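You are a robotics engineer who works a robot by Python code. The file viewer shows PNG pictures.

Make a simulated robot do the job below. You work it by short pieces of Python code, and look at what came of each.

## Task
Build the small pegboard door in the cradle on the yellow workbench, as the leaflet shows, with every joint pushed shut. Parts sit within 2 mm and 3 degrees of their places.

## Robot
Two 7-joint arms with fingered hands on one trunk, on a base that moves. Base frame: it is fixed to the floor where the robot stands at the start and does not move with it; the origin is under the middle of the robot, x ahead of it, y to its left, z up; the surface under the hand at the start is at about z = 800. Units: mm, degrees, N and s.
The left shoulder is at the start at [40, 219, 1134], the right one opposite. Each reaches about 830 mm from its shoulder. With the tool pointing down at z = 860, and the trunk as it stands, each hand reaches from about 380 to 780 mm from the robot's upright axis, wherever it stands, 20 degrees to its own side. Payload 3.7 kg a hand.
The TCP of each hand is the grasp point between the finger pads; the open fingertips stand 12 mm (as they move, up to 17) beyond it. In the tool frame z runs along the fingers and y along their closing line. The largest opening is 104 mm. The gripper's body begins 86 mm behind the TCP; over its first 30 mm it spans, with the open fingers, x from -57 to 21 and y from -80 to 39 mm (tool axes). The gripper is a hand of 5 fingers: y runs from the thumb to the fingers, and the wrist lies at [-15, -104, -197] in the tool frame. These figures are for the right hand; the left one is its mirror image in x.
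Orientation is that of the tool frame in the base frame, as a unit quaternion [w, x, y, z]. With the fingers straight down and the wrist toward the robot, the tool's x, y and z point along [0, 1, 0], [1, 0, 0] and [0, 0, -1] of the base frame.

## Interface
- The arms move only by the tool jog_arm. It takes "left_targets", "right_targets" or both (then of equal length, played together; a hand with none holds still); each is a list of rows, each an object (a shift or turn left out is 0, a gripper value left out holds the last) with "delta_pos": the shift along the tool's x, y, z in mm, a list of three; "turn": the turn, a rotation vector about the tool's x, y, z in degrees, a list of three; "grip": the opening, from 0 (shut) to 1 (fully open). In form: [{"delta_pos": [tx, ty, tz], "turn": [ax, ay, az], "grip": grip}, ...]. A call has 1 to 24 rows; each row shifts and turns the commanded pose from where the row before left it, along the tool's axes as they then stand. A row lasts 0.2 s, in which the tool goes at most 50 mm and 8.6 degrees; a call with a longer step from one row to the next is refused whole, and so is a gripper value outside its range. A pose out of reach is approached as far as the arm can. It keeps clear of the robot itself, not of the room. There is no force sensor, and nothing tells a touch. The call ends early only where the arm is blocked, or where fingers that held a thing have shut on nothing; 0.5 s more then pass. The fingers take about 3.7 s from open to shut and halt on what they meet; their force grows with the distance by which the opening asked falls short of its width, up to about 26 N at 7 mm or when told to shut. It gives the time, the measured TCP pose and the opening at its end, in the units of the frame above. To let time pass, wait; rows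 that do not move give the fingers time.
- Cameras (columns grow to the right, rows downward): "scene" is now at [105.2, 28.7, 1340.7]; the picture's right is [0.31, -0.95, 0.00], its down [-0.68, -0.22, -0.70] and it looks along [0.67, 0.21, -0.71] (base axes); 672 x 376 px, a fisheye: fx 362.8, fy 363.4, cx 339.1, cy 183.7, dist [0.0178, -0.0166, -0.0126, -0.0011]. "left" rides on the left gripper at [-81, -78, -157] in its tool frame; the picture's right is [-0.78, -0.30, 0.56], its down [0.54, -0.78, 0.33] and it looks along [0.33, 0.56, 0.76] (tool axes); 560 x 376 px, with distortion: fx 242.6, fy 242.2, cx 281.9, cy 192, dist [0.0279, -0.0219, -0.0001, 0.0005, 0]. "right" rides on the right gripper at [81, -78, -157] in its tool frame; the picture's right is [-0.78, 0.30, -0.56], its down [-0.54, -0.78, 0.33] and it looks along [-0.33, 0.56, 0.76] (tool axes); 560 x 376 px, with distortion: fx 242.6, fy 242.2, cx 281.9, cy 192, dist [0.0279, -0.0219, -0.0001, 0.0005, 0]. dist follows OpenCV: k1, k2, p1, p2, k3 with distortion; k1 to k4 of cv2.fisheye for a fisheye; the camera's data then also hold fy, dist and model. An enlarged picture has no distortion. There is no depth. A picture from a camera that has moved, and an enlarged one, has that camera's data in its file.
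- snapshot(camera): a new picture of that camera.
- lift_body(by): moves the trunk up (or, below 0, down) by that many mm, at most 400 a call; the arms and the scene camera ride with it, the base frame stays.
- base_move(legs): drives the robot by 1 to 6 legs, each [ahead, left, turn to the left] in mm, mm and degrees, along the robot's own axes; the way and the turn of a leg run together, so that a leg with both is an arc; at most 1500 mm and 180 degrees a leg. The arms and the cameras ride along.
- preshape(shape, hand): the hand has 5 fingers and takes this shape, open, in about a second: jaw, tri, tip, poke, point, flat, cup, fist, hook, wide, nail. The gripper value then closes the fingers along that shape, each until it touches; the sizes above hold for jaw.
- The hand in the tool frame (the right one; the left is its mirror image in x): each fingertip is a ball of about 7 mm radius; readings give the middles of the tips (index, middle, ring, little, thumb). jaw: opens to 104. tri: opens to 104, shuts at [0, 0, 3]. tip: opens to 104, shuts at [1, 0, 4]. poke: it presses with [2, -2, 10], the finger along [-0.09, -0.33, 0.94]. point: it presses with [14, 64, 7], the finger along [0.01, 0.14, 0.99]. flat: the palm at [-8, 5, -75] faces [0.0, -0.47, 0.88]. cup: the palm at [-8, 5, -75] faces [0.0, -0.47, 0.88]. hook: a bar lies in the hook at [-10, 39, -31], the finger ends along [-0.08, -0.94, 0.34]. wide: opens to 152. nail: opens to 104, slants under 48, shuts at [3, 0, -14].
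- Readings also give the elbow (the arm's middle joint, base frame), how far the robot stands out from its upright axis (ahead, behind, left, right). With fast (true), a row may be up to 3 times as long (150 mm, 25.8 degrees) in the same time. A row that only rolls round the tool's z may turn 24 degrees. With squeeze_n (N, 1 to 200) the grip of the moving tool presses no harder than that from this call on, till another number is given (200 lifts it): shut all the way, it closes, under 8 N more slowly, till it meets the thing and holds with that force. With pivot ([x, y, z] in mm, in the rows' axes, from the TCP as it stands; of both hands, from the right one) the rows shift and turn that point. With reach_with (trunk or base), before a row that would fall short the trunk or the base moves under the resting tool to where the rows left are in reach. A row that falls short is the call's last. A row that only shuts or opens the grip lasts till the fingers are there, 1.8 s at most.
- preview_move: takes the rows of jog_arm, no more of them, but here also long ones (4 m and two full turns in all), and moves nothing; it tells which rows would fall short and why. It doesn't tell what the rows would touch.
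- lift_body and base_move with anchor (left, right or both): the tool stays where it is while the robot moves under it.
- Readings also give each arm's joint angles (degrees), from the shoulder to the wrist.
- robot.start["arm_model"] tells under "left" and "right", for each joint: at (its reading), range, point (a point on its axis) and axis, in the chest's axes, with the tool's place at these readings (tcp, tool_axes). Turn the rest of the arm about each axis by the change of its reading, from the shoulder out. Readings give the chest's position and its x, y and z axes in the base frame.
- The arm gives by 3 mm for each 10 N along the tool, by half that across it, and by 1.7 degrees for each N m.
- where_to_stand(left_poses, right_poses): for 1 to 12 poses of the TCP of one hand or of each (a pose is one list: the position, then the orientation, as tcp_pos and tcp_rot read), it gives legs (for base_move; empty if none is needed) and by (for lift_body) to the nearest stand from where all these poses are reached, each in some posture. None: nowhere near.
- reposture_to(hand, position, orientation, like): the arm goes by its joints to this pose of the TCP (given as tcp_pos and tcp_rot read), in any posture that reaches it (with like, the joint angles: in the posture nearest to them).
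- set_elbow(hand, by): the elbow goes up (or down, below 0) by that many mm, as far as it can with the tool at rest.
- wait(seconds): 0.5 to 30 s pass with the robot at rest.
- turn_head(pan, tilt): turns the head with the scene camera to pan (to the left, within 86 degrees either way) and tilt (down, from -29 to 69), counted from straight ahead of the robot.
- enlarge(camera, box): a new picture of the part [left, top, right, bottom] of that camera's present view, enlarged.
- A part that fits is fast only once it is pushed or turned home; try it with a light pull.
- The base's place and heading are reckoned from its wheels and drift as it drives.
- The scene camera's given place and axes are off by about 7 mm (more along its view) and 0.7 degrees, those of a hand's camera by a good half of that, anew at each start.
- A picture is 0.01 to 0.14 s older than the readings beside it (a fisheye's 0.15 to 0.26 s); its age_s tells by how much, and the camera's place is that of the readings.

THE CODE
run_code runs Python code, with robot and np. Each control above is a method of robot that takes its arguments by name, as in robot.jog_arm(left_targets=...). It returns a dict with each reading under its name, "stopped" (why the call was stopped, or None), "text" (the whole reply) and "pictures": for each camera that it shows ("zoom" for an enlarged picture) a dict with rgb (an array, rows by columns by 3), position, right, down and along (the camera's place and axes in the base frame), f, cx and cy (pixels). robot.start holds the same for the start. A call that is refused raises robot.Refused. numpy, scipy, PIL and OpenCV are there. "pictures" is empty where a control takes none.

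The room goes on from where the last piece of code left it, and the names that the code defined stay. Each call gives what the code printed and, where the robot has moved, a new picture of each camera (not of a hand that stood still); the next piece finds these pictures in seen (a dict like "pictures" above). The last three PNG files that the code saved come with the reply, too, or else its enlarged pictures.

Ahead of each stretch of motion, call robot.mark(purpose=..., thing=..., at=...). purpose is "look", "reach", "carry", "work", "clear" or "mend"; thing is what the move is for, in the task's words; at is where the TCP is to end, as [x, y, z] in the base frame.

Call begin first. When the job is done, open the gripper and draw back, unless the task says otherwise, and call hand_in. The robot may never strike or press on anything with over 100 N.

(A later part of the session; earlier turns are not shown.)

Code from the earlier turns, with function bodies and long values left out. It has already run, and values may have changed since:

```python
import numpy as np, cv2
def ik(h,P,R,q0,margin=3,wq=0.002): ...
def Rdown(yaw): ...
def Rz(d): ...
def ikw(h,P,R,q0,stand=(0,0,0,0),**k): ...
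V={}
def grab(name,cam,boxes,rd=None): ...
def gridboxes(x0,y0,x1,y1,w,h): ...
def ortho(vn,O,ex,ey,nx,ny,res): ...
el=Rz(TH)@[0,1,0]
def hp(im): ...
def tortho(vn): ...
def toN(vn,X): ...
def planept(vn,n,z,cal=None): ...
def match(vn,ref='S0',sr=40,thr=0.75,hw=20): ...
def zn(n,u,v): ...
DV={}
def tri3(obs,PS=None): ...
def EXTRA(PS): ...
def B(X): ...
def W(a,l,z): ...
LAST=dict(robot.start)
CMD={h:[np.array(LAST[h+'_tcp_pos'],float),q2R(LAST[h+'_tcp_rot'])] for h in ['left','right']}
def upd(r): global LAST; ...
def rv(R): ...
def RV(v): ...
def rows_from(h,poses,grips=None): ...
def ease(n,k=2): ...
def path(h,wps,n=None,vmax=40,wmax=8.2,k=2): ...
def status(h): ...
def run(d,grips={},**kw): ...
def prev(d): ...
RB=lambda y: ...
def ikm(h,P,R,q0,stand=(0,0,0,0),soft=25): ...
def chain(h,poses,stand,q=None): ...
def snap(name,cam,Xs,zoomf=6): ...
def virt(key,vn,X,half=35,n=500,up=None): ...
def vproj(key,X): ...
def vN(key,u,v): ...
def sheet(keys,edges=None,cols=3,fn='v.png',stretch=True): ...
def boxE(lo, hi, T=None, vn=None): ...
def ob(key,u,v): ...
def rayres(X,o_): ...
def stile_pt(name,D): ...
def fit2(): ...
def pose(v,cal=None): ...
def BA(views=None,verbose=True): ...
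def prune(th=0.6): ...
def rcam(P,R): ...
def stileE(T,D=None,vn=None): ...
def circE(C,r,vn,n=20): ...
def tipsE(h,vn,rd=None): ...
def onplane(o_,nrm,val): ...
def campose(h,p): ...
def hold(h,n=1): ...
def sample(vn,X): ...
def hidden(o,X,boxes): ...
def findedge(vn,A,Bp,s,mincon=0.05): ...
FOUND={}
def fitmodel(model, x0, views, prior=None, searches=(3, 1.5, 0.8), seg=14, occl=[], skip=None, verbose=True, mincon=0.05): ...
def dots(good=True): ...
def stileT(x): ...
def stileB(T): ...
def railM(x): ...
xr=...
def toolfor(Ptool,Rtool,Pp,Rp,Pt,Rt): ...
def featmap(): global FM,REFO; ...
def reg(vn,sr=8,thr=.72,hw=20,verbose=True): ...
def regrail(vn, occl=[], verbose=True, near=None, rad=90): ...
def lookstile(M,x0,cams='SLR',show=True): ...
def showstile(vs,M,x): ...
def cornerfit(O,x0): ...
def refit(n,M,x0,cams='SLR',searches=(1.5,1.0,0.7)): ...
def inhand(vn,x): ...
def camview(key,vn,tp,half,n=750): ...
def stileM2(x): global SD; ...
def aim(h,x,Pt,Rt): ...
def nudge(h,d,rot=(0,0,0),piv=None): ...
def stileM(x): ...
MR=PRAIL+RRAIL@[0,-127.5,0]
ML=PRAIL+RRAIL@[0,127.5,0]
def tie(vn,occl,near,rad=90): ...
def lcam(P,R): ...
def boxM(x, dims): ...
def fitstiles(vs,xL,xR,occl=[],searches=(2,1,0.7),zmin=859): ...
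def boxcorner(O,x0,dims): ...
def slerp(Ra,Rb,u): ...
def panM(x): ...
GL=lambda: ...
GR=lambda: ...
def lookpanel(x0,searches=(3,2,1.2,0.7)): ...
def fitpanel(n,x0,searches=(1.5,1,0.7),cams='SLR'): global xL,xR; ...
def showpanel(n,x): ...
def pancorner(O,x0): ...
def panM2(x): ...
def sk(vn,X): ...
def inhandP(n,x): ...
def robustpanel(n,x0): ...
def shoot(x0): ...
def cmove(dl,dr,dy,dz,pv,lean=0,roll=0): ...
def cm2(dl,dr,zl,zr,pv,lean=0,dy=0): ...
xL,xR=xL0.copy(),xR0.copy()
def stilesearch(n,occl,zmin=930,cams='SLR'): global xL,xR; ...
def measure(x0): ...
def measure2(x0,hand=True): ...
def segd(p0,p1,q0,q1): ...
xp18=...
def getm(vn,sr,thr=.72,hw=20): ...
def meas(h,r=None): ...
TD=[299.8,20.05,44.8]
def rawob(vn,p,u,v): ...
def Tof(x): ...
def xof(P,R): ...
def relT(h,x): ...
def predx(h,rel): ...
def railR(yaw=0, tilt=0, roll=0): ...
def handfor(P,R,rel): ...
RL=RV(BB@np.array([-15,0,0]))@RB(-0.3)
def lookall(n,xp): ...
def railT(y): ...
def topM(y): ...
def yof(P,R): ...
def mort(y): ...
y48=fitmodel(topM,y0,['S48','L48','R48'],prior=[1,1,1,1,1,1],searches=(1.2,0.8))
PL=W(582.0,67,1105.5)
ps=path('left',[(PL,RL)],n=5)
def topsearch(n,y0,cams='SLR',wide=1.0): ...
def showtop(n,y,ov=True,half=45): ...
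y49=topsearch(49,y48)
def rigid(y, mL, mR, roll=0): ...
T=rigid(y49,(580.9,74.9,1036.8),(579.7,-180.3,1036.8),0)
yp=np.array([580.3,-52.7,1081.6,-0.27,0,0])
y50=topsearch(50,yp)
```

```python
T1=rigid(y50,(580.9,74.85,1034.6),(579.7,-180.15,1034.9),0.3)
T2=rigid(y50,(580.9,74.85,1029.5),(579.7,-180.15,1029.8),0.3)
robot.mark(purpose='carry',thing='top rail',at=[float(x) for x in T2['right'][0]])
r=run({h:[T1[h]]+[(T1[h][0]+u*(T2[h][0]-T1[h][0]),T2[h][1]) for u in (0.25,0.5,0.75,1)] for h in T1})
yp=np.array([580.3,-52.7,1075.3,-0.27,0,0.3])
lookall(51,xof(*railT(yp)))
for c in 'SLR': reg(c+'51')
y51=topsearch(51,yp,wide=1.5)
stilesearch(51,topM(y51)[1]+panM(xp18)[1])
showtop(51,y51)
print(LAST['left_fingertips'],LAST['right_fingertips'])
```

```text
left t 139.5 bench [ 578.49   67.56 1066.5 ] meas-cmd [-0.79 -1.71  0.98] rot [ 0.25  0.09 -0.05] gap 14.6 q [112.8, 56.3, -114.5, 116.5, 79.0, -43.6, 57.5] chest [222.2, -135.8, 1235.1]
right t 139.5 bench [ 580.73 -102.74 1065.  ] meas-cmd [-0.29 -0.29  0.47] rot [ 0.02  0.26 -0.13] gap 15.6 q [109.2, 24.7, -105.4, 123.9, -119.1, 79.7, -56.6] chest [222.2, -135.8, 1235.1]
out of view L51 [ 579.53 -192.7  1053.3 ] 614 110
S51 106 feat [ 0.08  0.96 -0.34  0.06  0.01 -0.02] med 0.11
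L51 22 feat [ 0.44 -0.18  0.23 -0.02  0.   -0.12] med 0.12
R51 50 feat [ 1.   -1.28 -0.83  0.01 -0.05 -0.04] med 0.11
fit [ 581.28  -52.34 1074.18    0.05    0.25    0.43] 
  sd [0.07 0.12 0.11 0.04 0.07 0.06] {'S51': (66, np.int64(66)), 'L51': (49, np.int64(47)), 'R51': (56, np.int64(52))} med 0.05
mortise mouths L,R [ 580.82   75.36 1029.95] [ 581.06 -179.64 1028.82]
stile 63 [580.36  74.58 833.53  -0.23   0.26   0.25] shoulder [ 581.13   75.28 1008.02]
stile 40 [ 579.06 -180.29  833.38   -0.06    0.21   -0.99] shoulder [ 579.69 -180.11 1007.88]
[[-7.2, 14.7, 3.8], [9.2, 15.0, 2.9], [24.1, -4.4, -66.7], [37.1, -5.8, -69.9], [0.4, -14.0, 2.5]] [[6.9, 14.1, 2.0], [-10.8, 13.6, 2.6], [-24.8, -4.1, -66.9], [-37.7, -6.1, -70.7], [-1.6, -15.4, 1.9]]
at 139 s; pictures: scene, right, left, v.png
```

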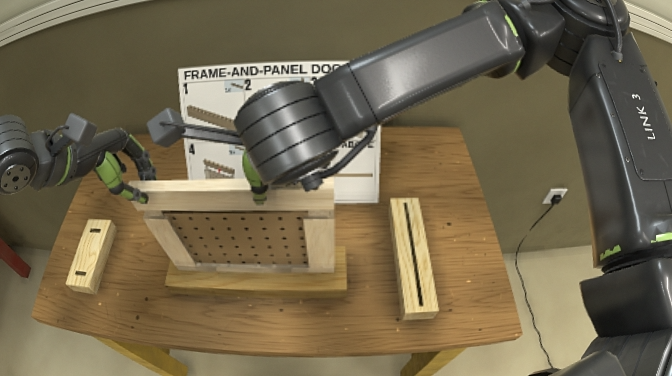

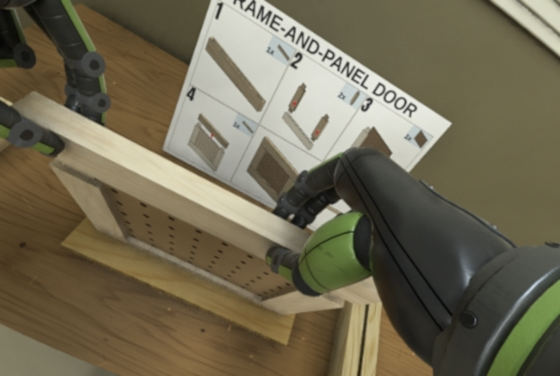

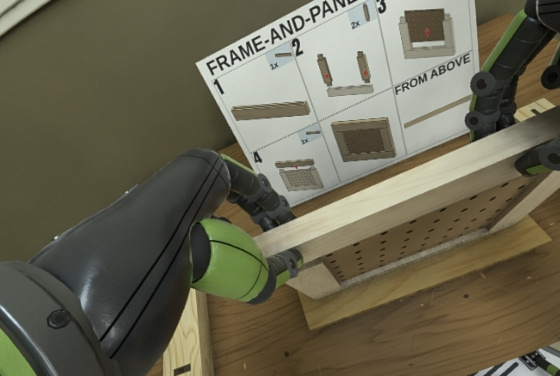

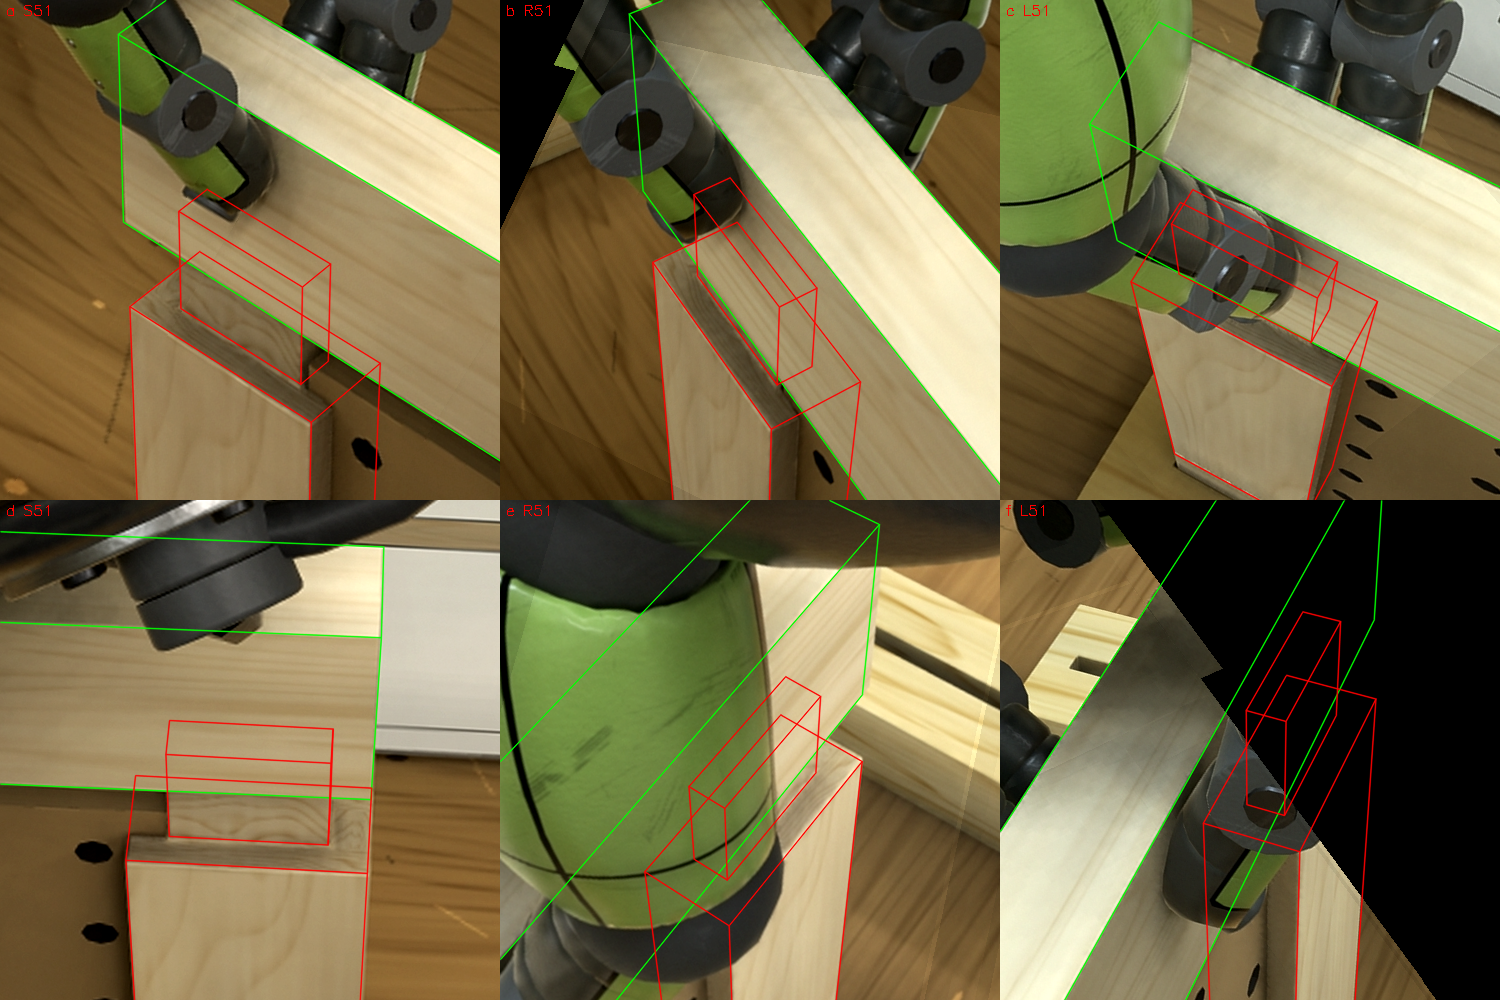

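```python
T={h:nudge(h,(-0.15 if h=='right' else 0,-0.3,-20.3 if h=='right' else -20.5)) for h in ('left','right')}
robot.mark(purpose='work',thing='top rail',at=[float(x) for x in T['right'][0]])
r=run({h:path(h,[T[h]],n=7) for h in T})
yp=np.array([580.5,-52.7,1054.3,-0.2,0,0.3])
lookall(52,xof(*railT(yp)))
for c in 'SLR': reg(c+'52')
y52=topsearch(52,yp,wide=1.5)
stilesearch(52,topM(y52)[1]+panM(xp18)[1])
showtop(52,y52)
print(LAST['left_fingertips'],LAST['right_fingertips'])
```

```text
left t 141.3 bench [ 579.39   67.98 1047.2 ] meas-cmd [ 0.1  -0.99  2.18] rot [-0.01  0.03 -0.2 ] gap 14.6 q [111.2, 55.9, -116.6, 116.6, 75.3, -41.0, 59.7] chest [222.2, -135.8, 1235.0]
right t 141.3 bench [ 580.17 -103.39 1044.6 ] meas-cmd [-0.69 -0.64  0.37] rot [-0.08  0.2  -0.23] gap 15.6 q [106.9, 24.1, -107.2, 124.1, -122.6, 79.4, -54.7] chest [222.2, -135.8, 1235.0]
out of view L52 [ 579.9 -192.7 1032.3] 612 112
out of view L52 [ 580. -180. 1020.] 588 130
S52 97 feat [ 0.48  0.69 -0.12  0.04 -0.01 -0.01] med 0.1
L52 23 feat [ 0.27  1.06  0.31 -0.07 -0.04 -0.05] med 0.1
R52 49 feat [ 0.92 -0.58 -0.03  0.03  0.03  0.03] med 0.13
fit [ 579.82  -52.56 1055.31   -0.13    0.01    0.07] 
  sd [0.07 0.11 0.12 0.04 0.08 0.06] {'S52': (64, np.int64(62)), 'L52': (48, np.int64(46)), 'R52': (59, np.int64(54))} med 0.09
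mortise mouths L,R [ 580.05   74.95 1010.53] [ 579.48 -180.05 1010.49]
stile 51 [580.79  75.02 833.47  -0.07   0.02   0.27] shoulder [ 580.87   75.25 1007.97]
stile 38 [ 578.94 -179.87  833.87    0.19    0.16   -0.65] shoulder [ 579.41 -180.45 1008.37]
[[-7.2, 14.7, 3.8], [9.2, 15.0, 2.9], [24.1, -4.4, -66.7], [37.1, -5.8, -69.9], [0.4, -14.0, 2.5]] [[6.9, 14.1, 2.0], [-8.3, 14.0, 3.6], [-24.8, -4.1, -66.9], [-37.7, -6.1, -70.7], [-1.6, -15.4, 1.9]]
at 141 s; pictures: scene, right, left, v.png
```

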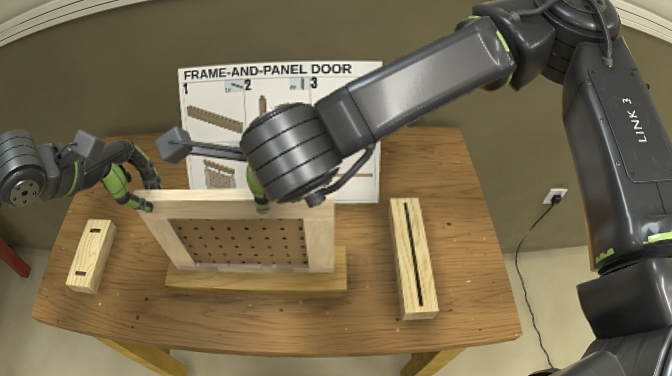

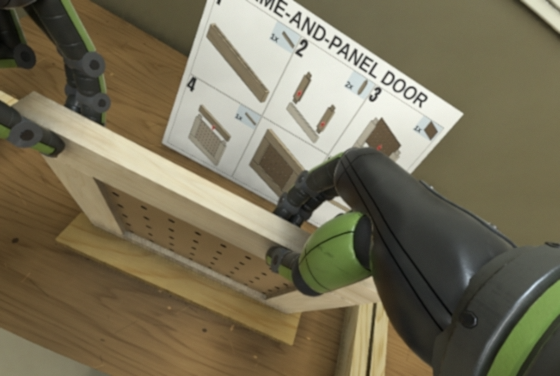

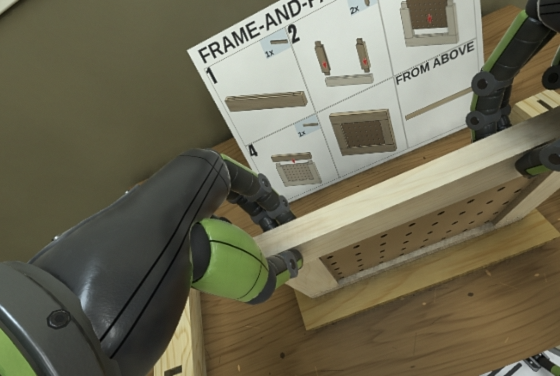

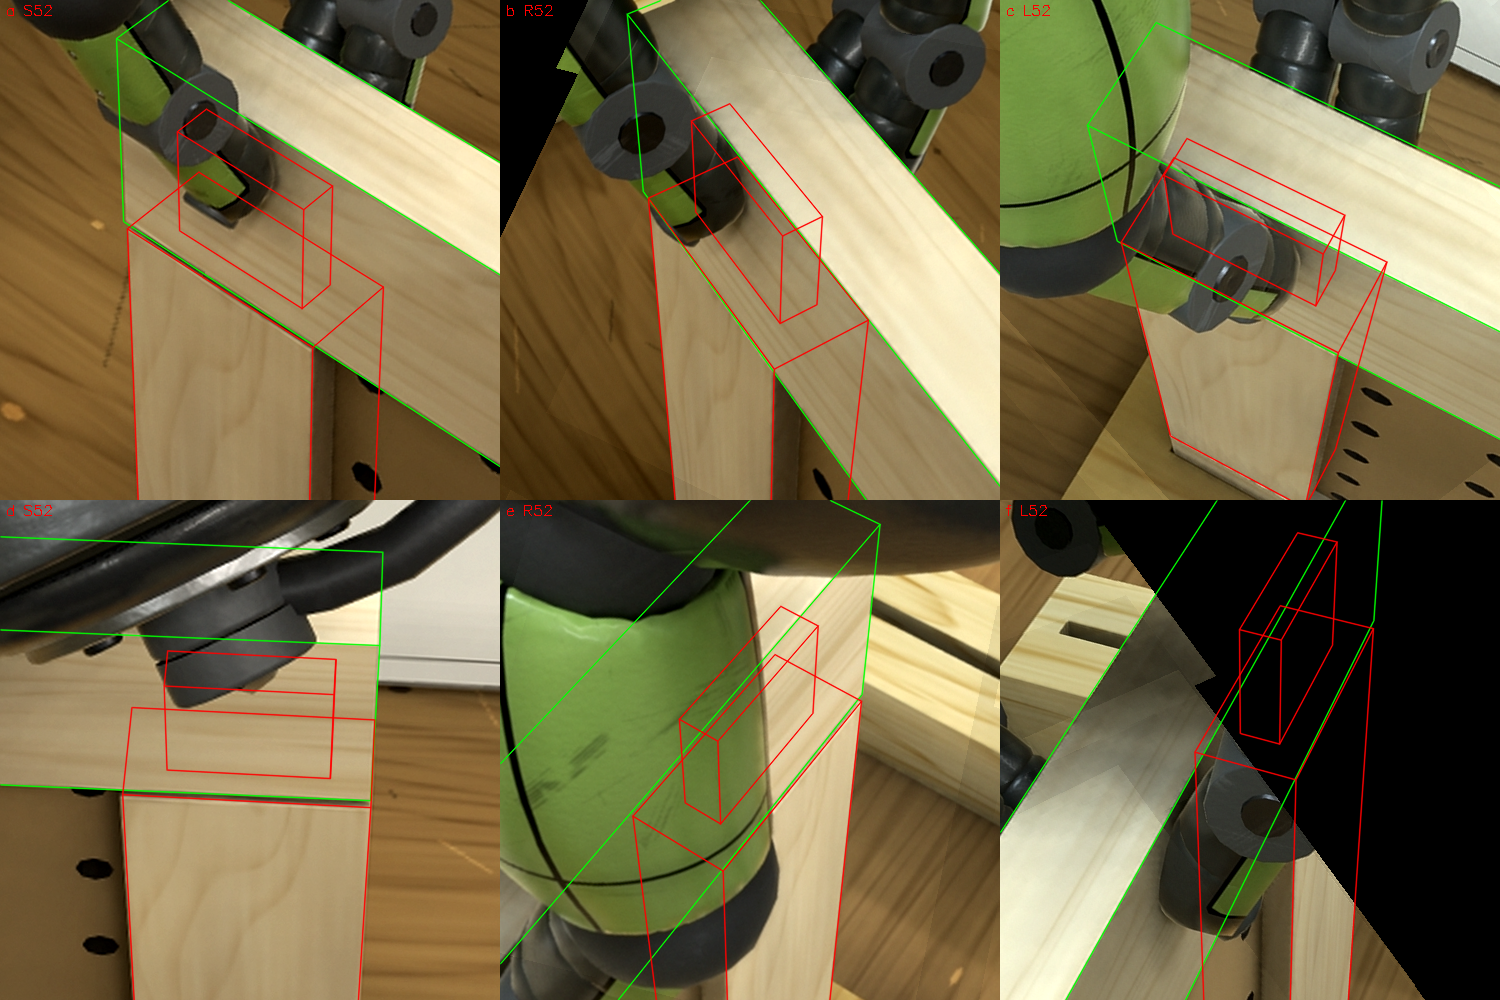

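```python
T={h:nudge(h,(0.3 if h=='left' else 0,0,-6.5)) for h in ('left','right')}
robot.mark(purpose='work',thing='top rail',at=[float(x) for x in T['right'][0]])
r=run({h:path(h,[T[h]],n=4) for h in T})
yp=np.array([580.2,-52.7,1053.3,-0.2,0,0.1])
lookall(53,xof(*railT(yp)))
for c in 'SLR': reg(c+'53')
y53=topsearch(53,yp,wide=1.0)
J=[W(570.5,75,1008),W(569.5,-180,1008),W(570.5,75,858.4),W(569.5,-180,858.4)]
virt('a','S52',J[0],35);virt('b','S53',J[0],35);virt('c','S53',J[2],35);virt('d','S52',J[1],35);virt('e','S53',J[1],35);virt('f','S53',J[3],35)
sheet('abcdef')
print(LAST['left_fingertips'],LAST['right_fingertips'])
```

```text
left t 142.4 bench [ 581.84   67.41 1044.6 ] meas-cmd [ 2.26 -1.55  6.08] rot [ 0.17 -0.39  0.02] gap 14.5 q [110.6, 55.7, -116.6, 116.3, 74.4, -40.5, 60.1] chest [221.2, -137.1, 1235.1]
right t 142.4 bench [ 580.34 -103.23 1041.8 ] meas-cmd [-0.53 -0.48  4.07] rot [ 0.16  0.07 -0.15] gap 16.2 q [106.3, 24.1, -107.5, 123.8, -123.6, 79.2, -54.6] chest [221.2, -137.1, 1235.1]
out of view L53 [ 579.67 -192.7  1031.3 ] 615 115
out of view L53 [ 580. -180. 1020.] 592 131
S53 98 feat [ 0.04  0.62 -0.08  0.04  0.01 -0.02] med 0.1
L53 21 feat [ 0.61  1.18  0.11 -0.06  0.02  0.06] med 0.07
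R53 46 feat [ 0.22 -1.59  0.17 -0.06  0.    0.02] med 0.1
fit [ 581.79  -52.81 1051.19   -0.45    0.03    0.32] 
  sd [0.08 0.11 0.14 0.06 0.1  0.06] {'S53': (60, np.int64(55)), 'L53': (49, np.int64(48)), 'R53': (56, np.int64(49))} med 0.08
mortise mouths L,R [ 582.55   74.71 1006.47] [ 580.53 -180.28 1006.32]
[[-7.2, 14.7, 3.8], [9.2, 15.0, 2.9], [24.1, -4.4, -66.7], [37.1, -5.8, -69.9], [1.2, -13.7, 1.7]] [[6.9, 14.1, 2.0], [-9.0, 13.5, 2.9], [-24.8, -4.1, -66.9], [-37.7, -6.1, -70.7], [-1.6, -15.4, 1.9]]
at 142 s; pictures: scene, v.png
```

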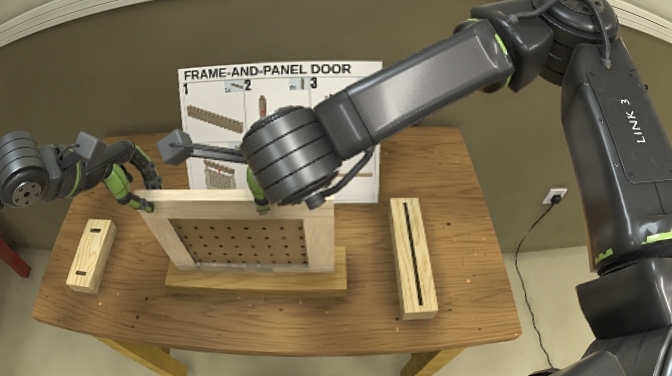

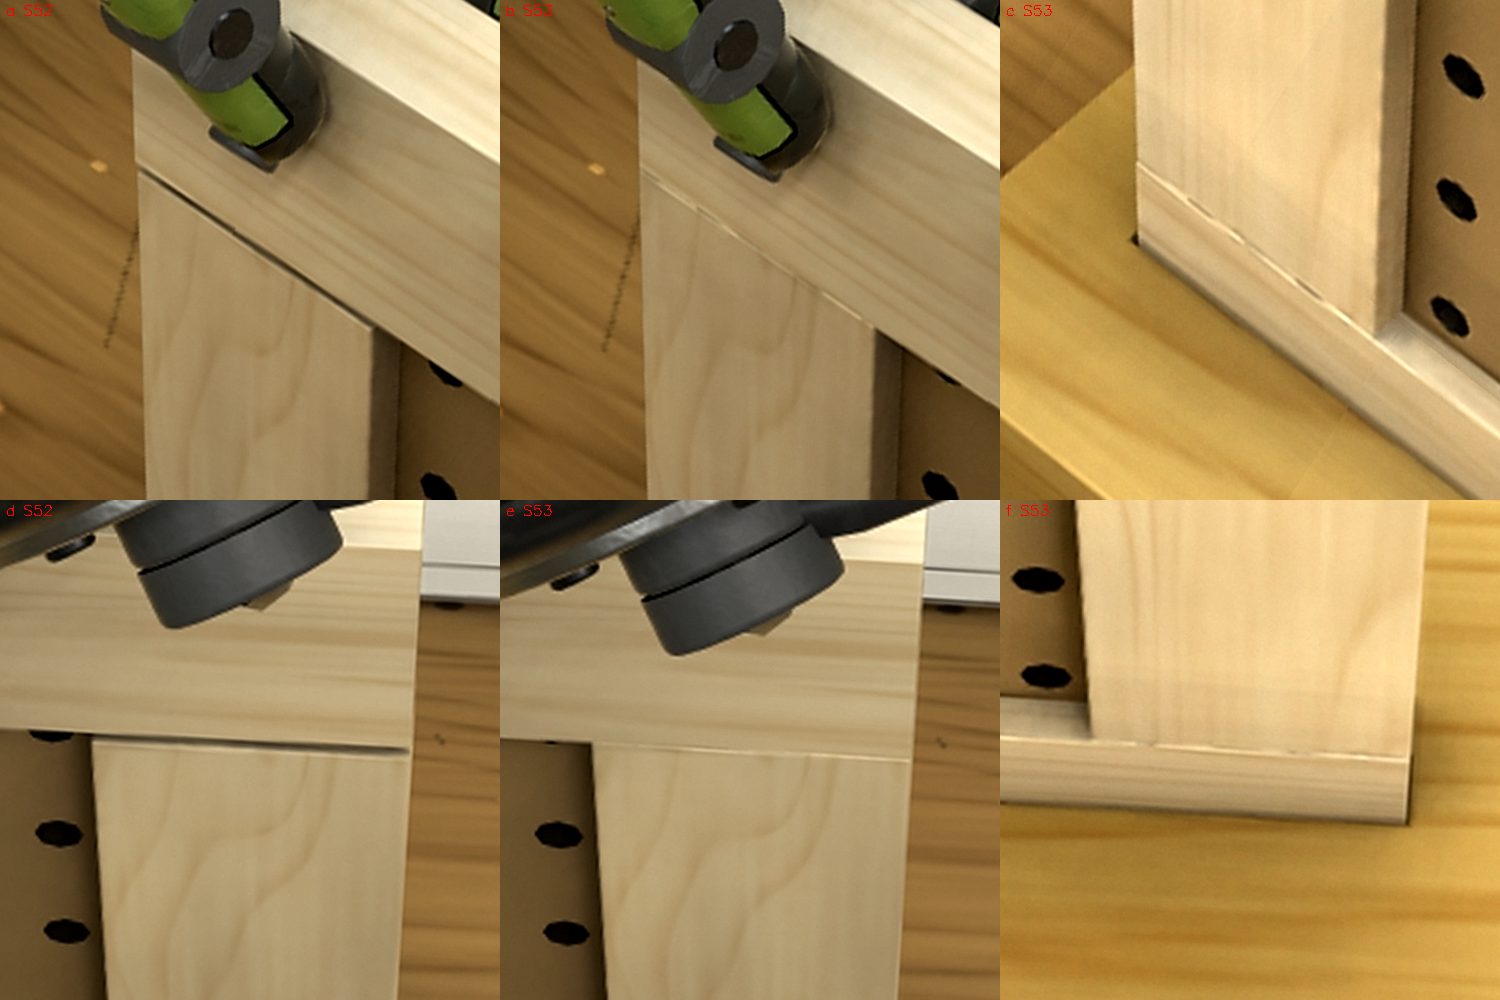

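```python
for z in (1052.5,1053.2):
    y=fitmodel(topM,np.array([580.6,-52.7,z,-0.35,0,0.1]),['S53','L53','R53'],prior=[1,1,.05,1,.05,1],searches=(1.5,0.8));print(mort(y))
for h,c in (('left','L'),('right','R')):
    for n in (49,50,51,52,53):
        vn=c+str(n);rd=V[vn]['rd'];P,R=meas(h,rd);d=DV[vn].copy();DV[vn]=np.zeros(6);o0,R0=pose(vn);DV[vn]=d;o1,R1=pose(vn)
        print(vn,'read',B(P),'seen',B(o1+R1@R0.T@(P-o0)))
print(B(CMD['left'][0]),B(CMD['right'][0]))
P,R=railT(y);print(ML,MR,xr)
```

```text
fit [ 581.16  -52.75 1052.42   -0.51   -0.03    0.27] 
  sd [0.04 0.11 0.05 0.03 0.04 0.07] {'S53': (63, np.int64(49)), 'L53': (49, np.int64(47)), 'R53': (59, np.int64(54))} med 0.13
(array([ 582.09,   74.73, 1007.56]), array([ 579.81, -180.26, 1007.69]))
fit [ 580.83  -52.69 1053.11   -0.49   -0.01    0.19] 
  sd [0.04 0.11 0.05 0.03 0.04 0.08] {'S53': (63, np.int64(32)), 'L53': (47, np.int64(46)), 'R53': (58, np.int64(54))} med 0.19
(array([ 581.78,   74.8 , 1008.29]), array([ 579.58, -180.19, 1008.33]))
L49 read [ 582.08   66.9  1106.9 ] seen [ 582.83   66.63 1106.92]
L50 read [ 580.32   67.32 1072.7 ] seen [ 579.61   67.86 1072.81]
L51 read [ 578.49   67.56 1066.5 ] seen [ 578.56   67.06 1066.21]
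L52 read [ 579.39   67.98 1047.2 ] seen [ 578.49   68.36 1046.32]
L53 read [ 581.84   67.41 1044.6 ] seen [ 580.64   67.39 1043.69]
R49 read [ 578.76 -104.37 1099.5 ] seen [ 579.19 -105.45 1101.59]
R50 read [ 579.82 -103.79 1071.3 ] seen [ 579.84 -103.47 1072.11]
R51 read [ 580.73 -102.74 1065.  ] seen [ 581.55 -102.77 1066.58]
R52 read [ 580.17 -103.39 1044.6 ] seen [ 581.01 -103.93 1045.28]
R53 read [ 580.34 -103.23 1041.8 ] seen [ 581.54 -102.8  1042.4 ]
[ 579.59   68.97 1038.52] [ 580.86 -102.75 1037.73]
[518.61 271.09 858.38] [605.5   31.35 858.38] [579.66 -52.67 858.38  -0.05  -0.33 299.88  20.04 142.67 112.3    8.25   6.55]
at 142 s; pictures: none, as the robot has not moved
```

```python
Rv0=RB(-0.3)
tg={'left':W(580.6,75.5,1072),'right':W(580.0,-178.5,1072)}
d={};g={};sav={h:[CMD[h][0].copy(),CMD[h][1].copy()] for h in tg}
for h in tg:
    u=nudge(h,(0,0,3.0));CMD[h]=[u[0],u[1]]
    up=(u[0]+W(0,0,1074-B(u[0])[2])+(W(0,2,0) if h=='left' else W(0,-12,0)),slerp(u[1],Rv0,0.2))
    ps=[(u[0]+0.3*(up[0]-u[0]),slerp(u[1],Rv0,0.03)),(u[0]+0.75*(up[0]-u[0]),slerp(u[1],Rv0,0.1)),up]
    ps+=[(up[0]+s*(tg[h]-up[0]),slerp(up[1],Rv0,s)) for s in (0.2,0.45,0.7,0.9,1.0)]
    d[h]=[u,u]+ps;g[h]=[None,0.29,None,None,0.15,0,0,0,0,0];CMD[h]=sav[h]
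r=robot.preview_move(right_targets=rows_from('right',d['right']),left_targets=rows_from('left',d['left']));print(r['text'])
assert 'every row is in reach' in r['text']
robot.mark(purpose='reach',thing='top rail',at=[float(x) for x in tg['right']])
r=run(d,g)
print(LAST['left_fingertips'],LAST['right_fingertips'])
yp=np.array([580.2,-52.7,1053.0,-0.3,0,0.1])
lookall(54,xof(*railT(yp)))
for c in 'SLR': reg(c+'54')
y54=topsearch(54,yp,wide=1.0)
stilesearch(54,topM(y54)[1]+panM(xp18)[1])
for k,vn,X in (('a','S54',(580.5,75,1045)),('b','L54',(580.5,75,1045)),('c','R54',(580.5,75,1045)),('d','S54',(580,-180,1045)),('e','R54',(580,-180,1045)),('f','L54',(580,-180,1045))): virt(k,vn,W(*X),50)
sheet('abcdef')
```

```text
every row is in reach
left fingertips at the last pose, as now bent (base frame): [[540.0, 266.0, 1069.0], [535.0, 282.0, 1070.0], [512.0, 290.0, 1139.0], [506.0, 301.0, 1143.0], [510.0, 264.0, 1071.0]]
right fingertips at the last pose, as now bent (base frame): [[619.0, 40.0, 1069.0], [624.0, 25.0, 1069.0], [612.0, 4.0, 1138.0], [616.0, -8.0, 1143.0], [594.0, 22.0, 1070.0]]
left t 145.6 bench [ 581.21   75.4  1073.  ] meas-cmd [ 0.61 -0.1   1.  ] rot [ 0.04 -0.25  0.07] gap 0.0 q [118.1, 48.9, -116.9, 118.7, 70.4, -55.1, 62.0] chest [223.3, -136.0, 1235.5]
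right t 145.6 bench [ 579.84 -179.99 1070.8 ] meas-cmd [-0.16 -1.49 -1.2 ] rot [0.19 0.13 0.32] gap 0.0 q [114.4, 29.7, -107.1, 128.2, -110.4, 87.9, -65.1] chest [223.3, -136.0, 1235.5]
[[-9.1, 2.3, 2.3], [9.2, 2.0, 3.4], [24.9, -7.1, -56.8], [35.3, -8.5, -62.8], [0.4, -5.0, 1.7]] [[7.7, 3.0, 4.3], [-7.9, 2.2, 2.9], [-24.4, -6.8, -58.6], [-35.4, -9.6, -63.9], [1.0, -4.0, 2.0]]
out of view R54 [ 580.63   37.3  1031.  ] -20 86
out of view R54 [ 580.89   87.3  1031.  ] -66 51
out of view R54 [ 580.   75. 1020.] -62 67
out of view R54 [580.  75. 970.] -43 108
out of view R54 [580.  75. 915.] -21 141
out of view L54 [ 579.43 -192.7  1031.  ] 634 57
out of view L54 [ 580. -180. 1020.] 630 72
out of view L54 [ 580. -180.  970.] 610 113
out of view L54 [ 580. -180.  915.] 588 146
S54 108 feat [ 0.2   0.82 -0.23  0.05  0.01 -0.02] med 0.11
L54 43 feat [-0.63 -1.1  -0.33 -0.03 -0.06 -0.  ] med 0.09
R54 39 feat [ 1.48 -0.73  0.16  0.    0.09 -0.11] med 0.11
fit [ 579.83  -52.53 1053.29   -0.54   -0.12   -0.17] 
  sd [0.07 0.13 0.11 0.04 0.07 0.08] {'S54': (70, np.int64(67)), 'L54': (46, np.int64(41)), 'R54': (51, np.int64(48))} med 0.18
mortise mouths L,R [ 581.16   74.87 1008.21] [ 578.75 -180.12 1008.77]
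stile 39 [580.56  74.68 833.38  -0.11   0.08   0.1 ] shoulder [ 580.81   75.02 1007.88]
stile 29 [ 579.56 -180.53  833.29   -0.04   -0.15   -1.31] shoulder [ 579.1  -180.41 1007.79]
at 146 s; pictures: scene, right, left, v.png
```

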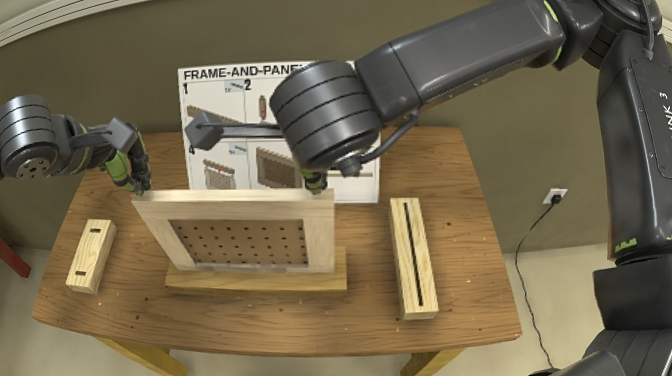

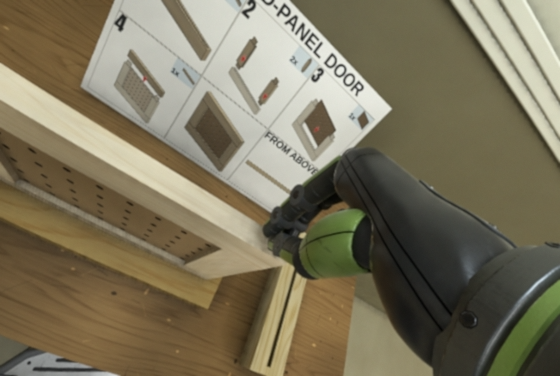

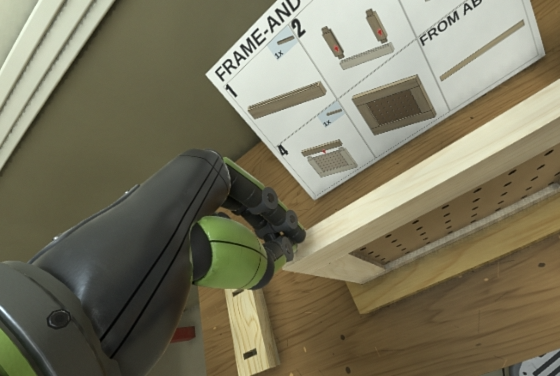

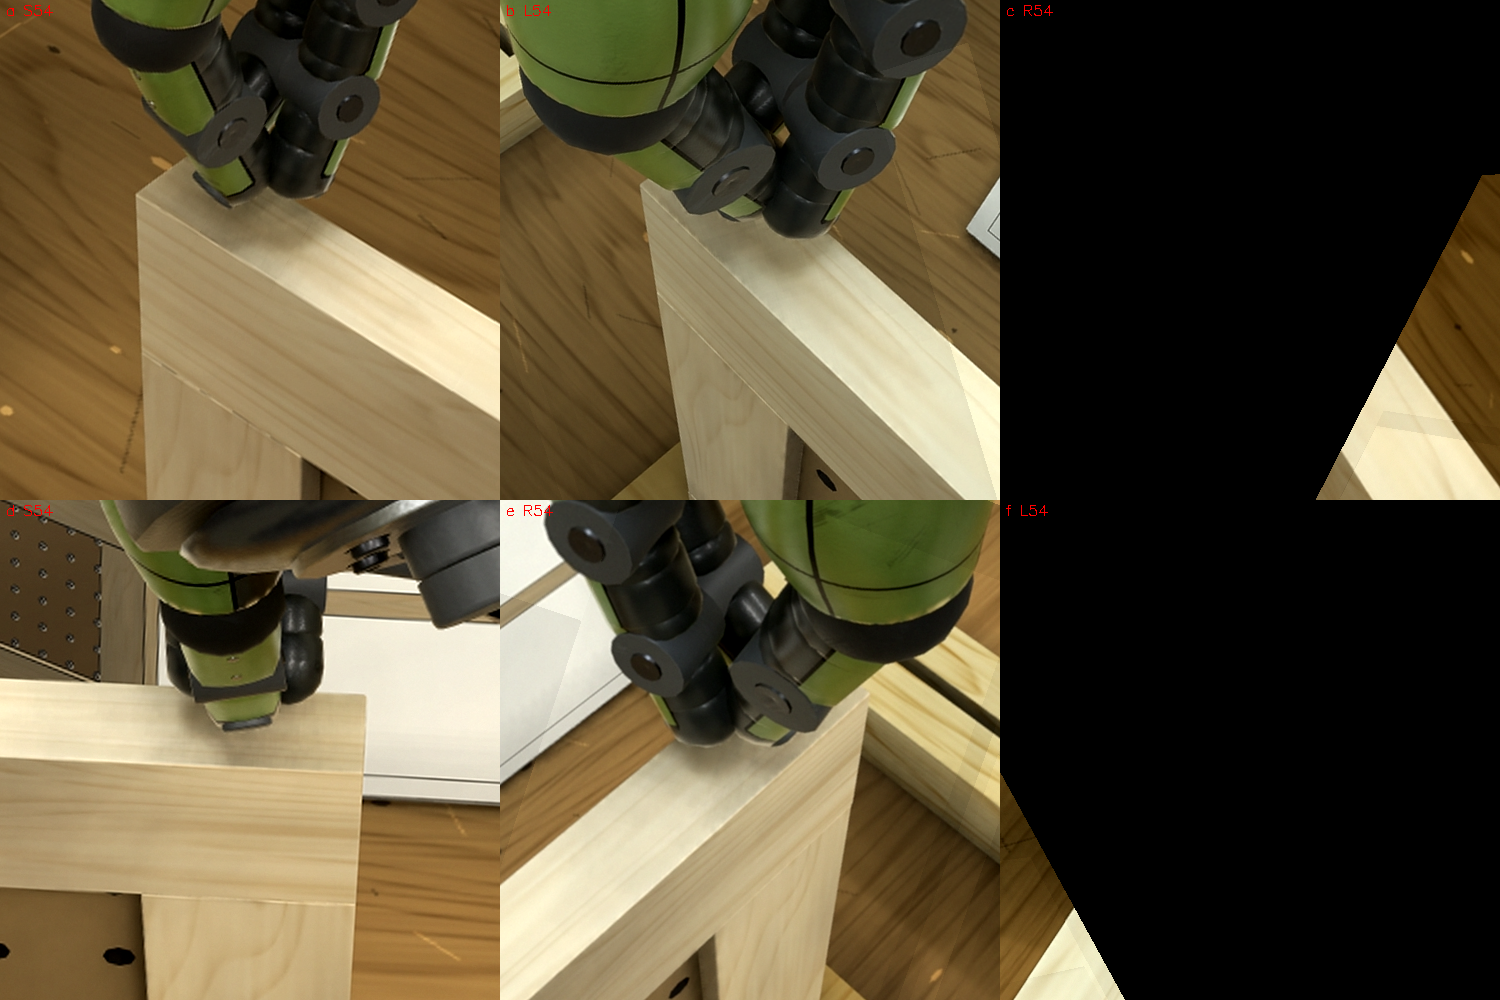

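```python
ps=[(W(a,75.5,z),Rv0) for a,z in ((580.8,1067.5),(581,1063),(580.2,1058.5),(579.4,1054.5),(578.8,1051.5),(578.5,1049.7))]
robot.mark(purpose='work',thing='top rail',at=[float(x) for x in W(581,75.5,1063)])
r=run({'left':ps})
print(LAST['left_fingertips'])
lookall(55,xof(*railT(y54)))
for c in 'SLR': reg(c+'55')
y55=topsearch(55,y54,wide=1.5)
virt('a','S55',W(580.5,75,1035),50);virt('b','L55',W(580.5,75,1035),50);virt('c','S55',J[2],35);virt('d','S55',J[1],35);virt('e','S55',J[3],35);virt('f','S55',J[0],35)
sheet('abcdef')
```

```text
left t 147.5 bench [ 584.01   72.27 1062.6 ] meas-cmd [ 5.51 -3.23 12.9 ] rot [-0.16 -1.37 -0.09] gap 0.0 q [116.0, 49.2, -117.0, 119.0, 66.8, -53.9, 63.9] chest [222.6, -137.9, 1234.4]
[[-8.5, -0.2, 3.2], [9.3, -0.2, 1.4], [24.9, -4.9, -64.3], [35.8, -6.1, -69.1], [0.2, 0.0, -0.1]]
out of view R55 [ 580.74   37.42 1031.09] -24 84
out of view R55 [ 581.21   87.42 1030.99] -65 50
out of view R55 [ 580.   75. 1020.] -63 65
out of view R55 [580.  75. 970.] -45 106
out of view R55 [580.  75. 915.] -24 140
out of view L55 [ 578.57 -192.57 1031.6 ] 627 56
out of view L55 [ 579.14 -132.57 1031.47] 584 97
out of view L55 [ 580. -180. 1020.] 635 67
out of view L55 [ 580. -180.  970.] 618 110
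out of view L55 [ 580. -180.  915.] 595 146
S55 107 feat [-0.41  0.72 -0.05  0.04  0.02 -0.04] med 0.1
L55 37 feat [ 0.04 -0.19 -1.13  0.02  0.03  0.01] med 0.09
R55 40 feat [ 0.04 -0.97 -0.14 -0.03  0.03  0.05] med 0.09
fit [ 580.13  -52.89 1048.51   -0.44   -0.17   -0.01] 
  sd [0.08 0.11 0.13 0.06 0.1  0.08] {'S55': (65, np.int64(63)), 'L55': (43, np.int64(30)), 'R55': (45, np.int64(43))} med 0.19
mortise mouths L,R [ 581.11   74.47 1003.33] [ 579.17 -180.52 1004.08]
at 148 s; pictures: scene, left, v.png
```

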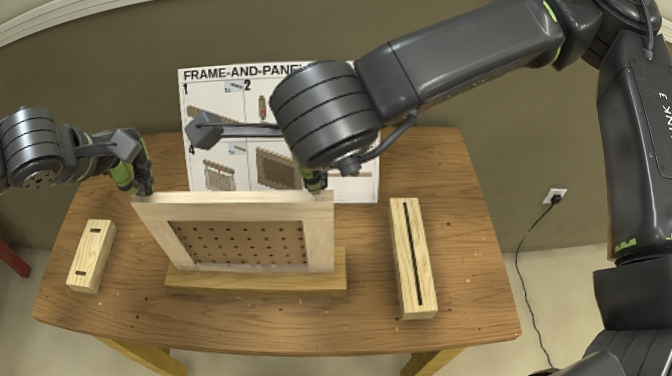

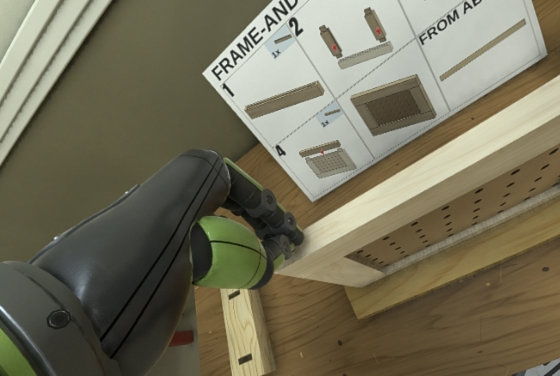

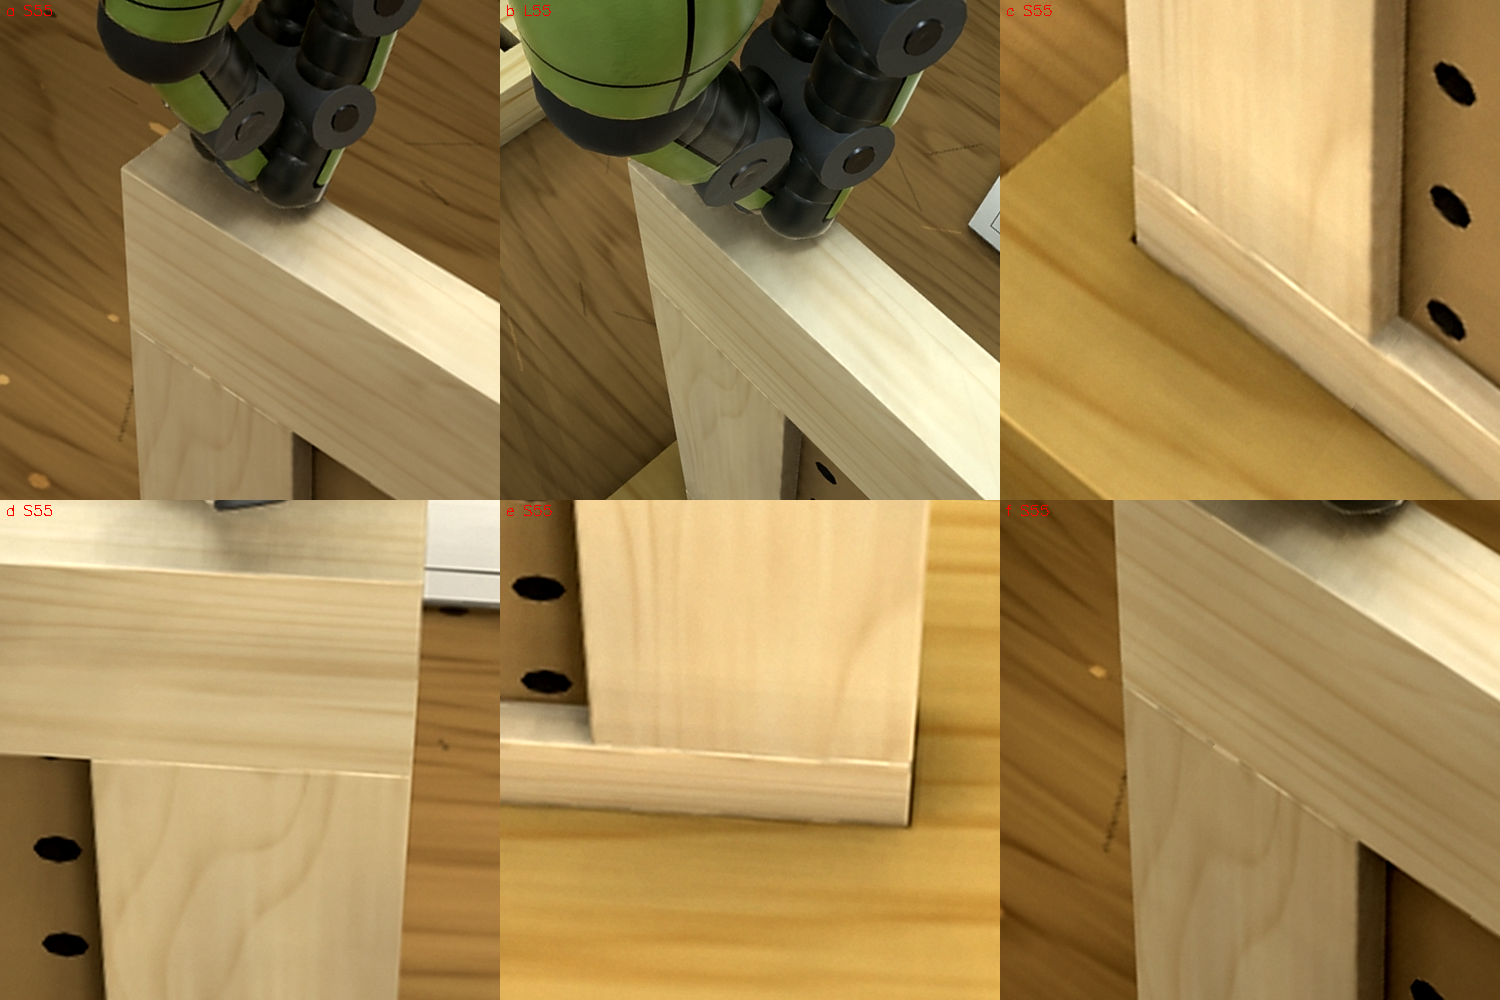

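```python
for y0 in ([577.3,-52.9,1053,-0.4,0,-0.7],[577.3,-52.9,1053,-0.4,0,0.7],[578.5,-52.9,1051,-0.4,0,0],[580,-52.9,1048.5,-0.4,0,0]):
    y=fitmodel(topM,np.array(y0),['S55','L55','R55'],prior=[1,1,1,1,1,1],searches=(1.5,0.8));print(mort(y))
for k,vn,X in (('a','R54',(580,-150,1000)),('b','R54',(570,-170,858)),('c','L54',(570,65,858)),('d','R55',(580,-150,1000)),('e','R55',(570,-170,858)),('f','L55',(570,65,858))): virt(k,vn,W(*X),45)
sheet('abcdef')
for k,vn,X in (('a','S54',J[2]),('b','S54',J[3]),('c','S54',J[1]),('d','S55',J[2]),('e','S55',J[3]),('f','S55',J[1])): virt(k,vn,X,35)
sheet('abcdef',fn='v2.png')
```

```text
fit [ 580.02  -52.89 1048.68   -0.45   -0.19   -0.05] 
  sd [0.08 0.11 0.13 0.06 0.1  0.08] {'S55': (65, np.int64(63)), 'L55': (44, np.int64(30)), 'R55': (45, np.int64(42))} med 0.19
(array([ 581.07,   74.46, 1003.46]), array([ 579.05, -180.53, 1004.29]))
fit [ 580.02  -52.89 1048.68   -0.46   -0.19   -0.03] 
  sd [0.08 0.11 0.13 0.06 0.1  0.08] {'S55': (65, np.int64(63)), 'L55': (43, np.int64(31)), 'R55': (46, np.int64(43))} med 0.18
(array([ 581.07,   74.45, 1003.45]), array([ 579.01, -180.54, 1004.3 ]))
fit [ 580.08  -52.89 1048.58   -0.44   -0.16   -0.02] 
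  sd [0.08 0.11 0.13 0.06 0.1  0.08] {'S55': (65, np.int64(63)), 'L55': (44, np.int64(31)), 'R55': (45, np.int64(43))} med 0.18
(array([ 581.08,   74.48, 1003.43]), array([ 579.1 , -180.51, 1004.13]))
fit [ 580.13  -52.9  1048.49   -0.43   -0.14   -0.03] 
  sd [0.08 0.11 0.13 0.06 0.1  0.08] {'S55': (65, np.int64(63)), 'L55': (44, np.int64(31)), 'R55': (45, np.int64(43))} med 0.19
(array([ 581.11,   74.49, 1003.37]), array([ 579.19, -180.51, 1004.01]))
at 148 s; pictures: v.png, v2.png
```

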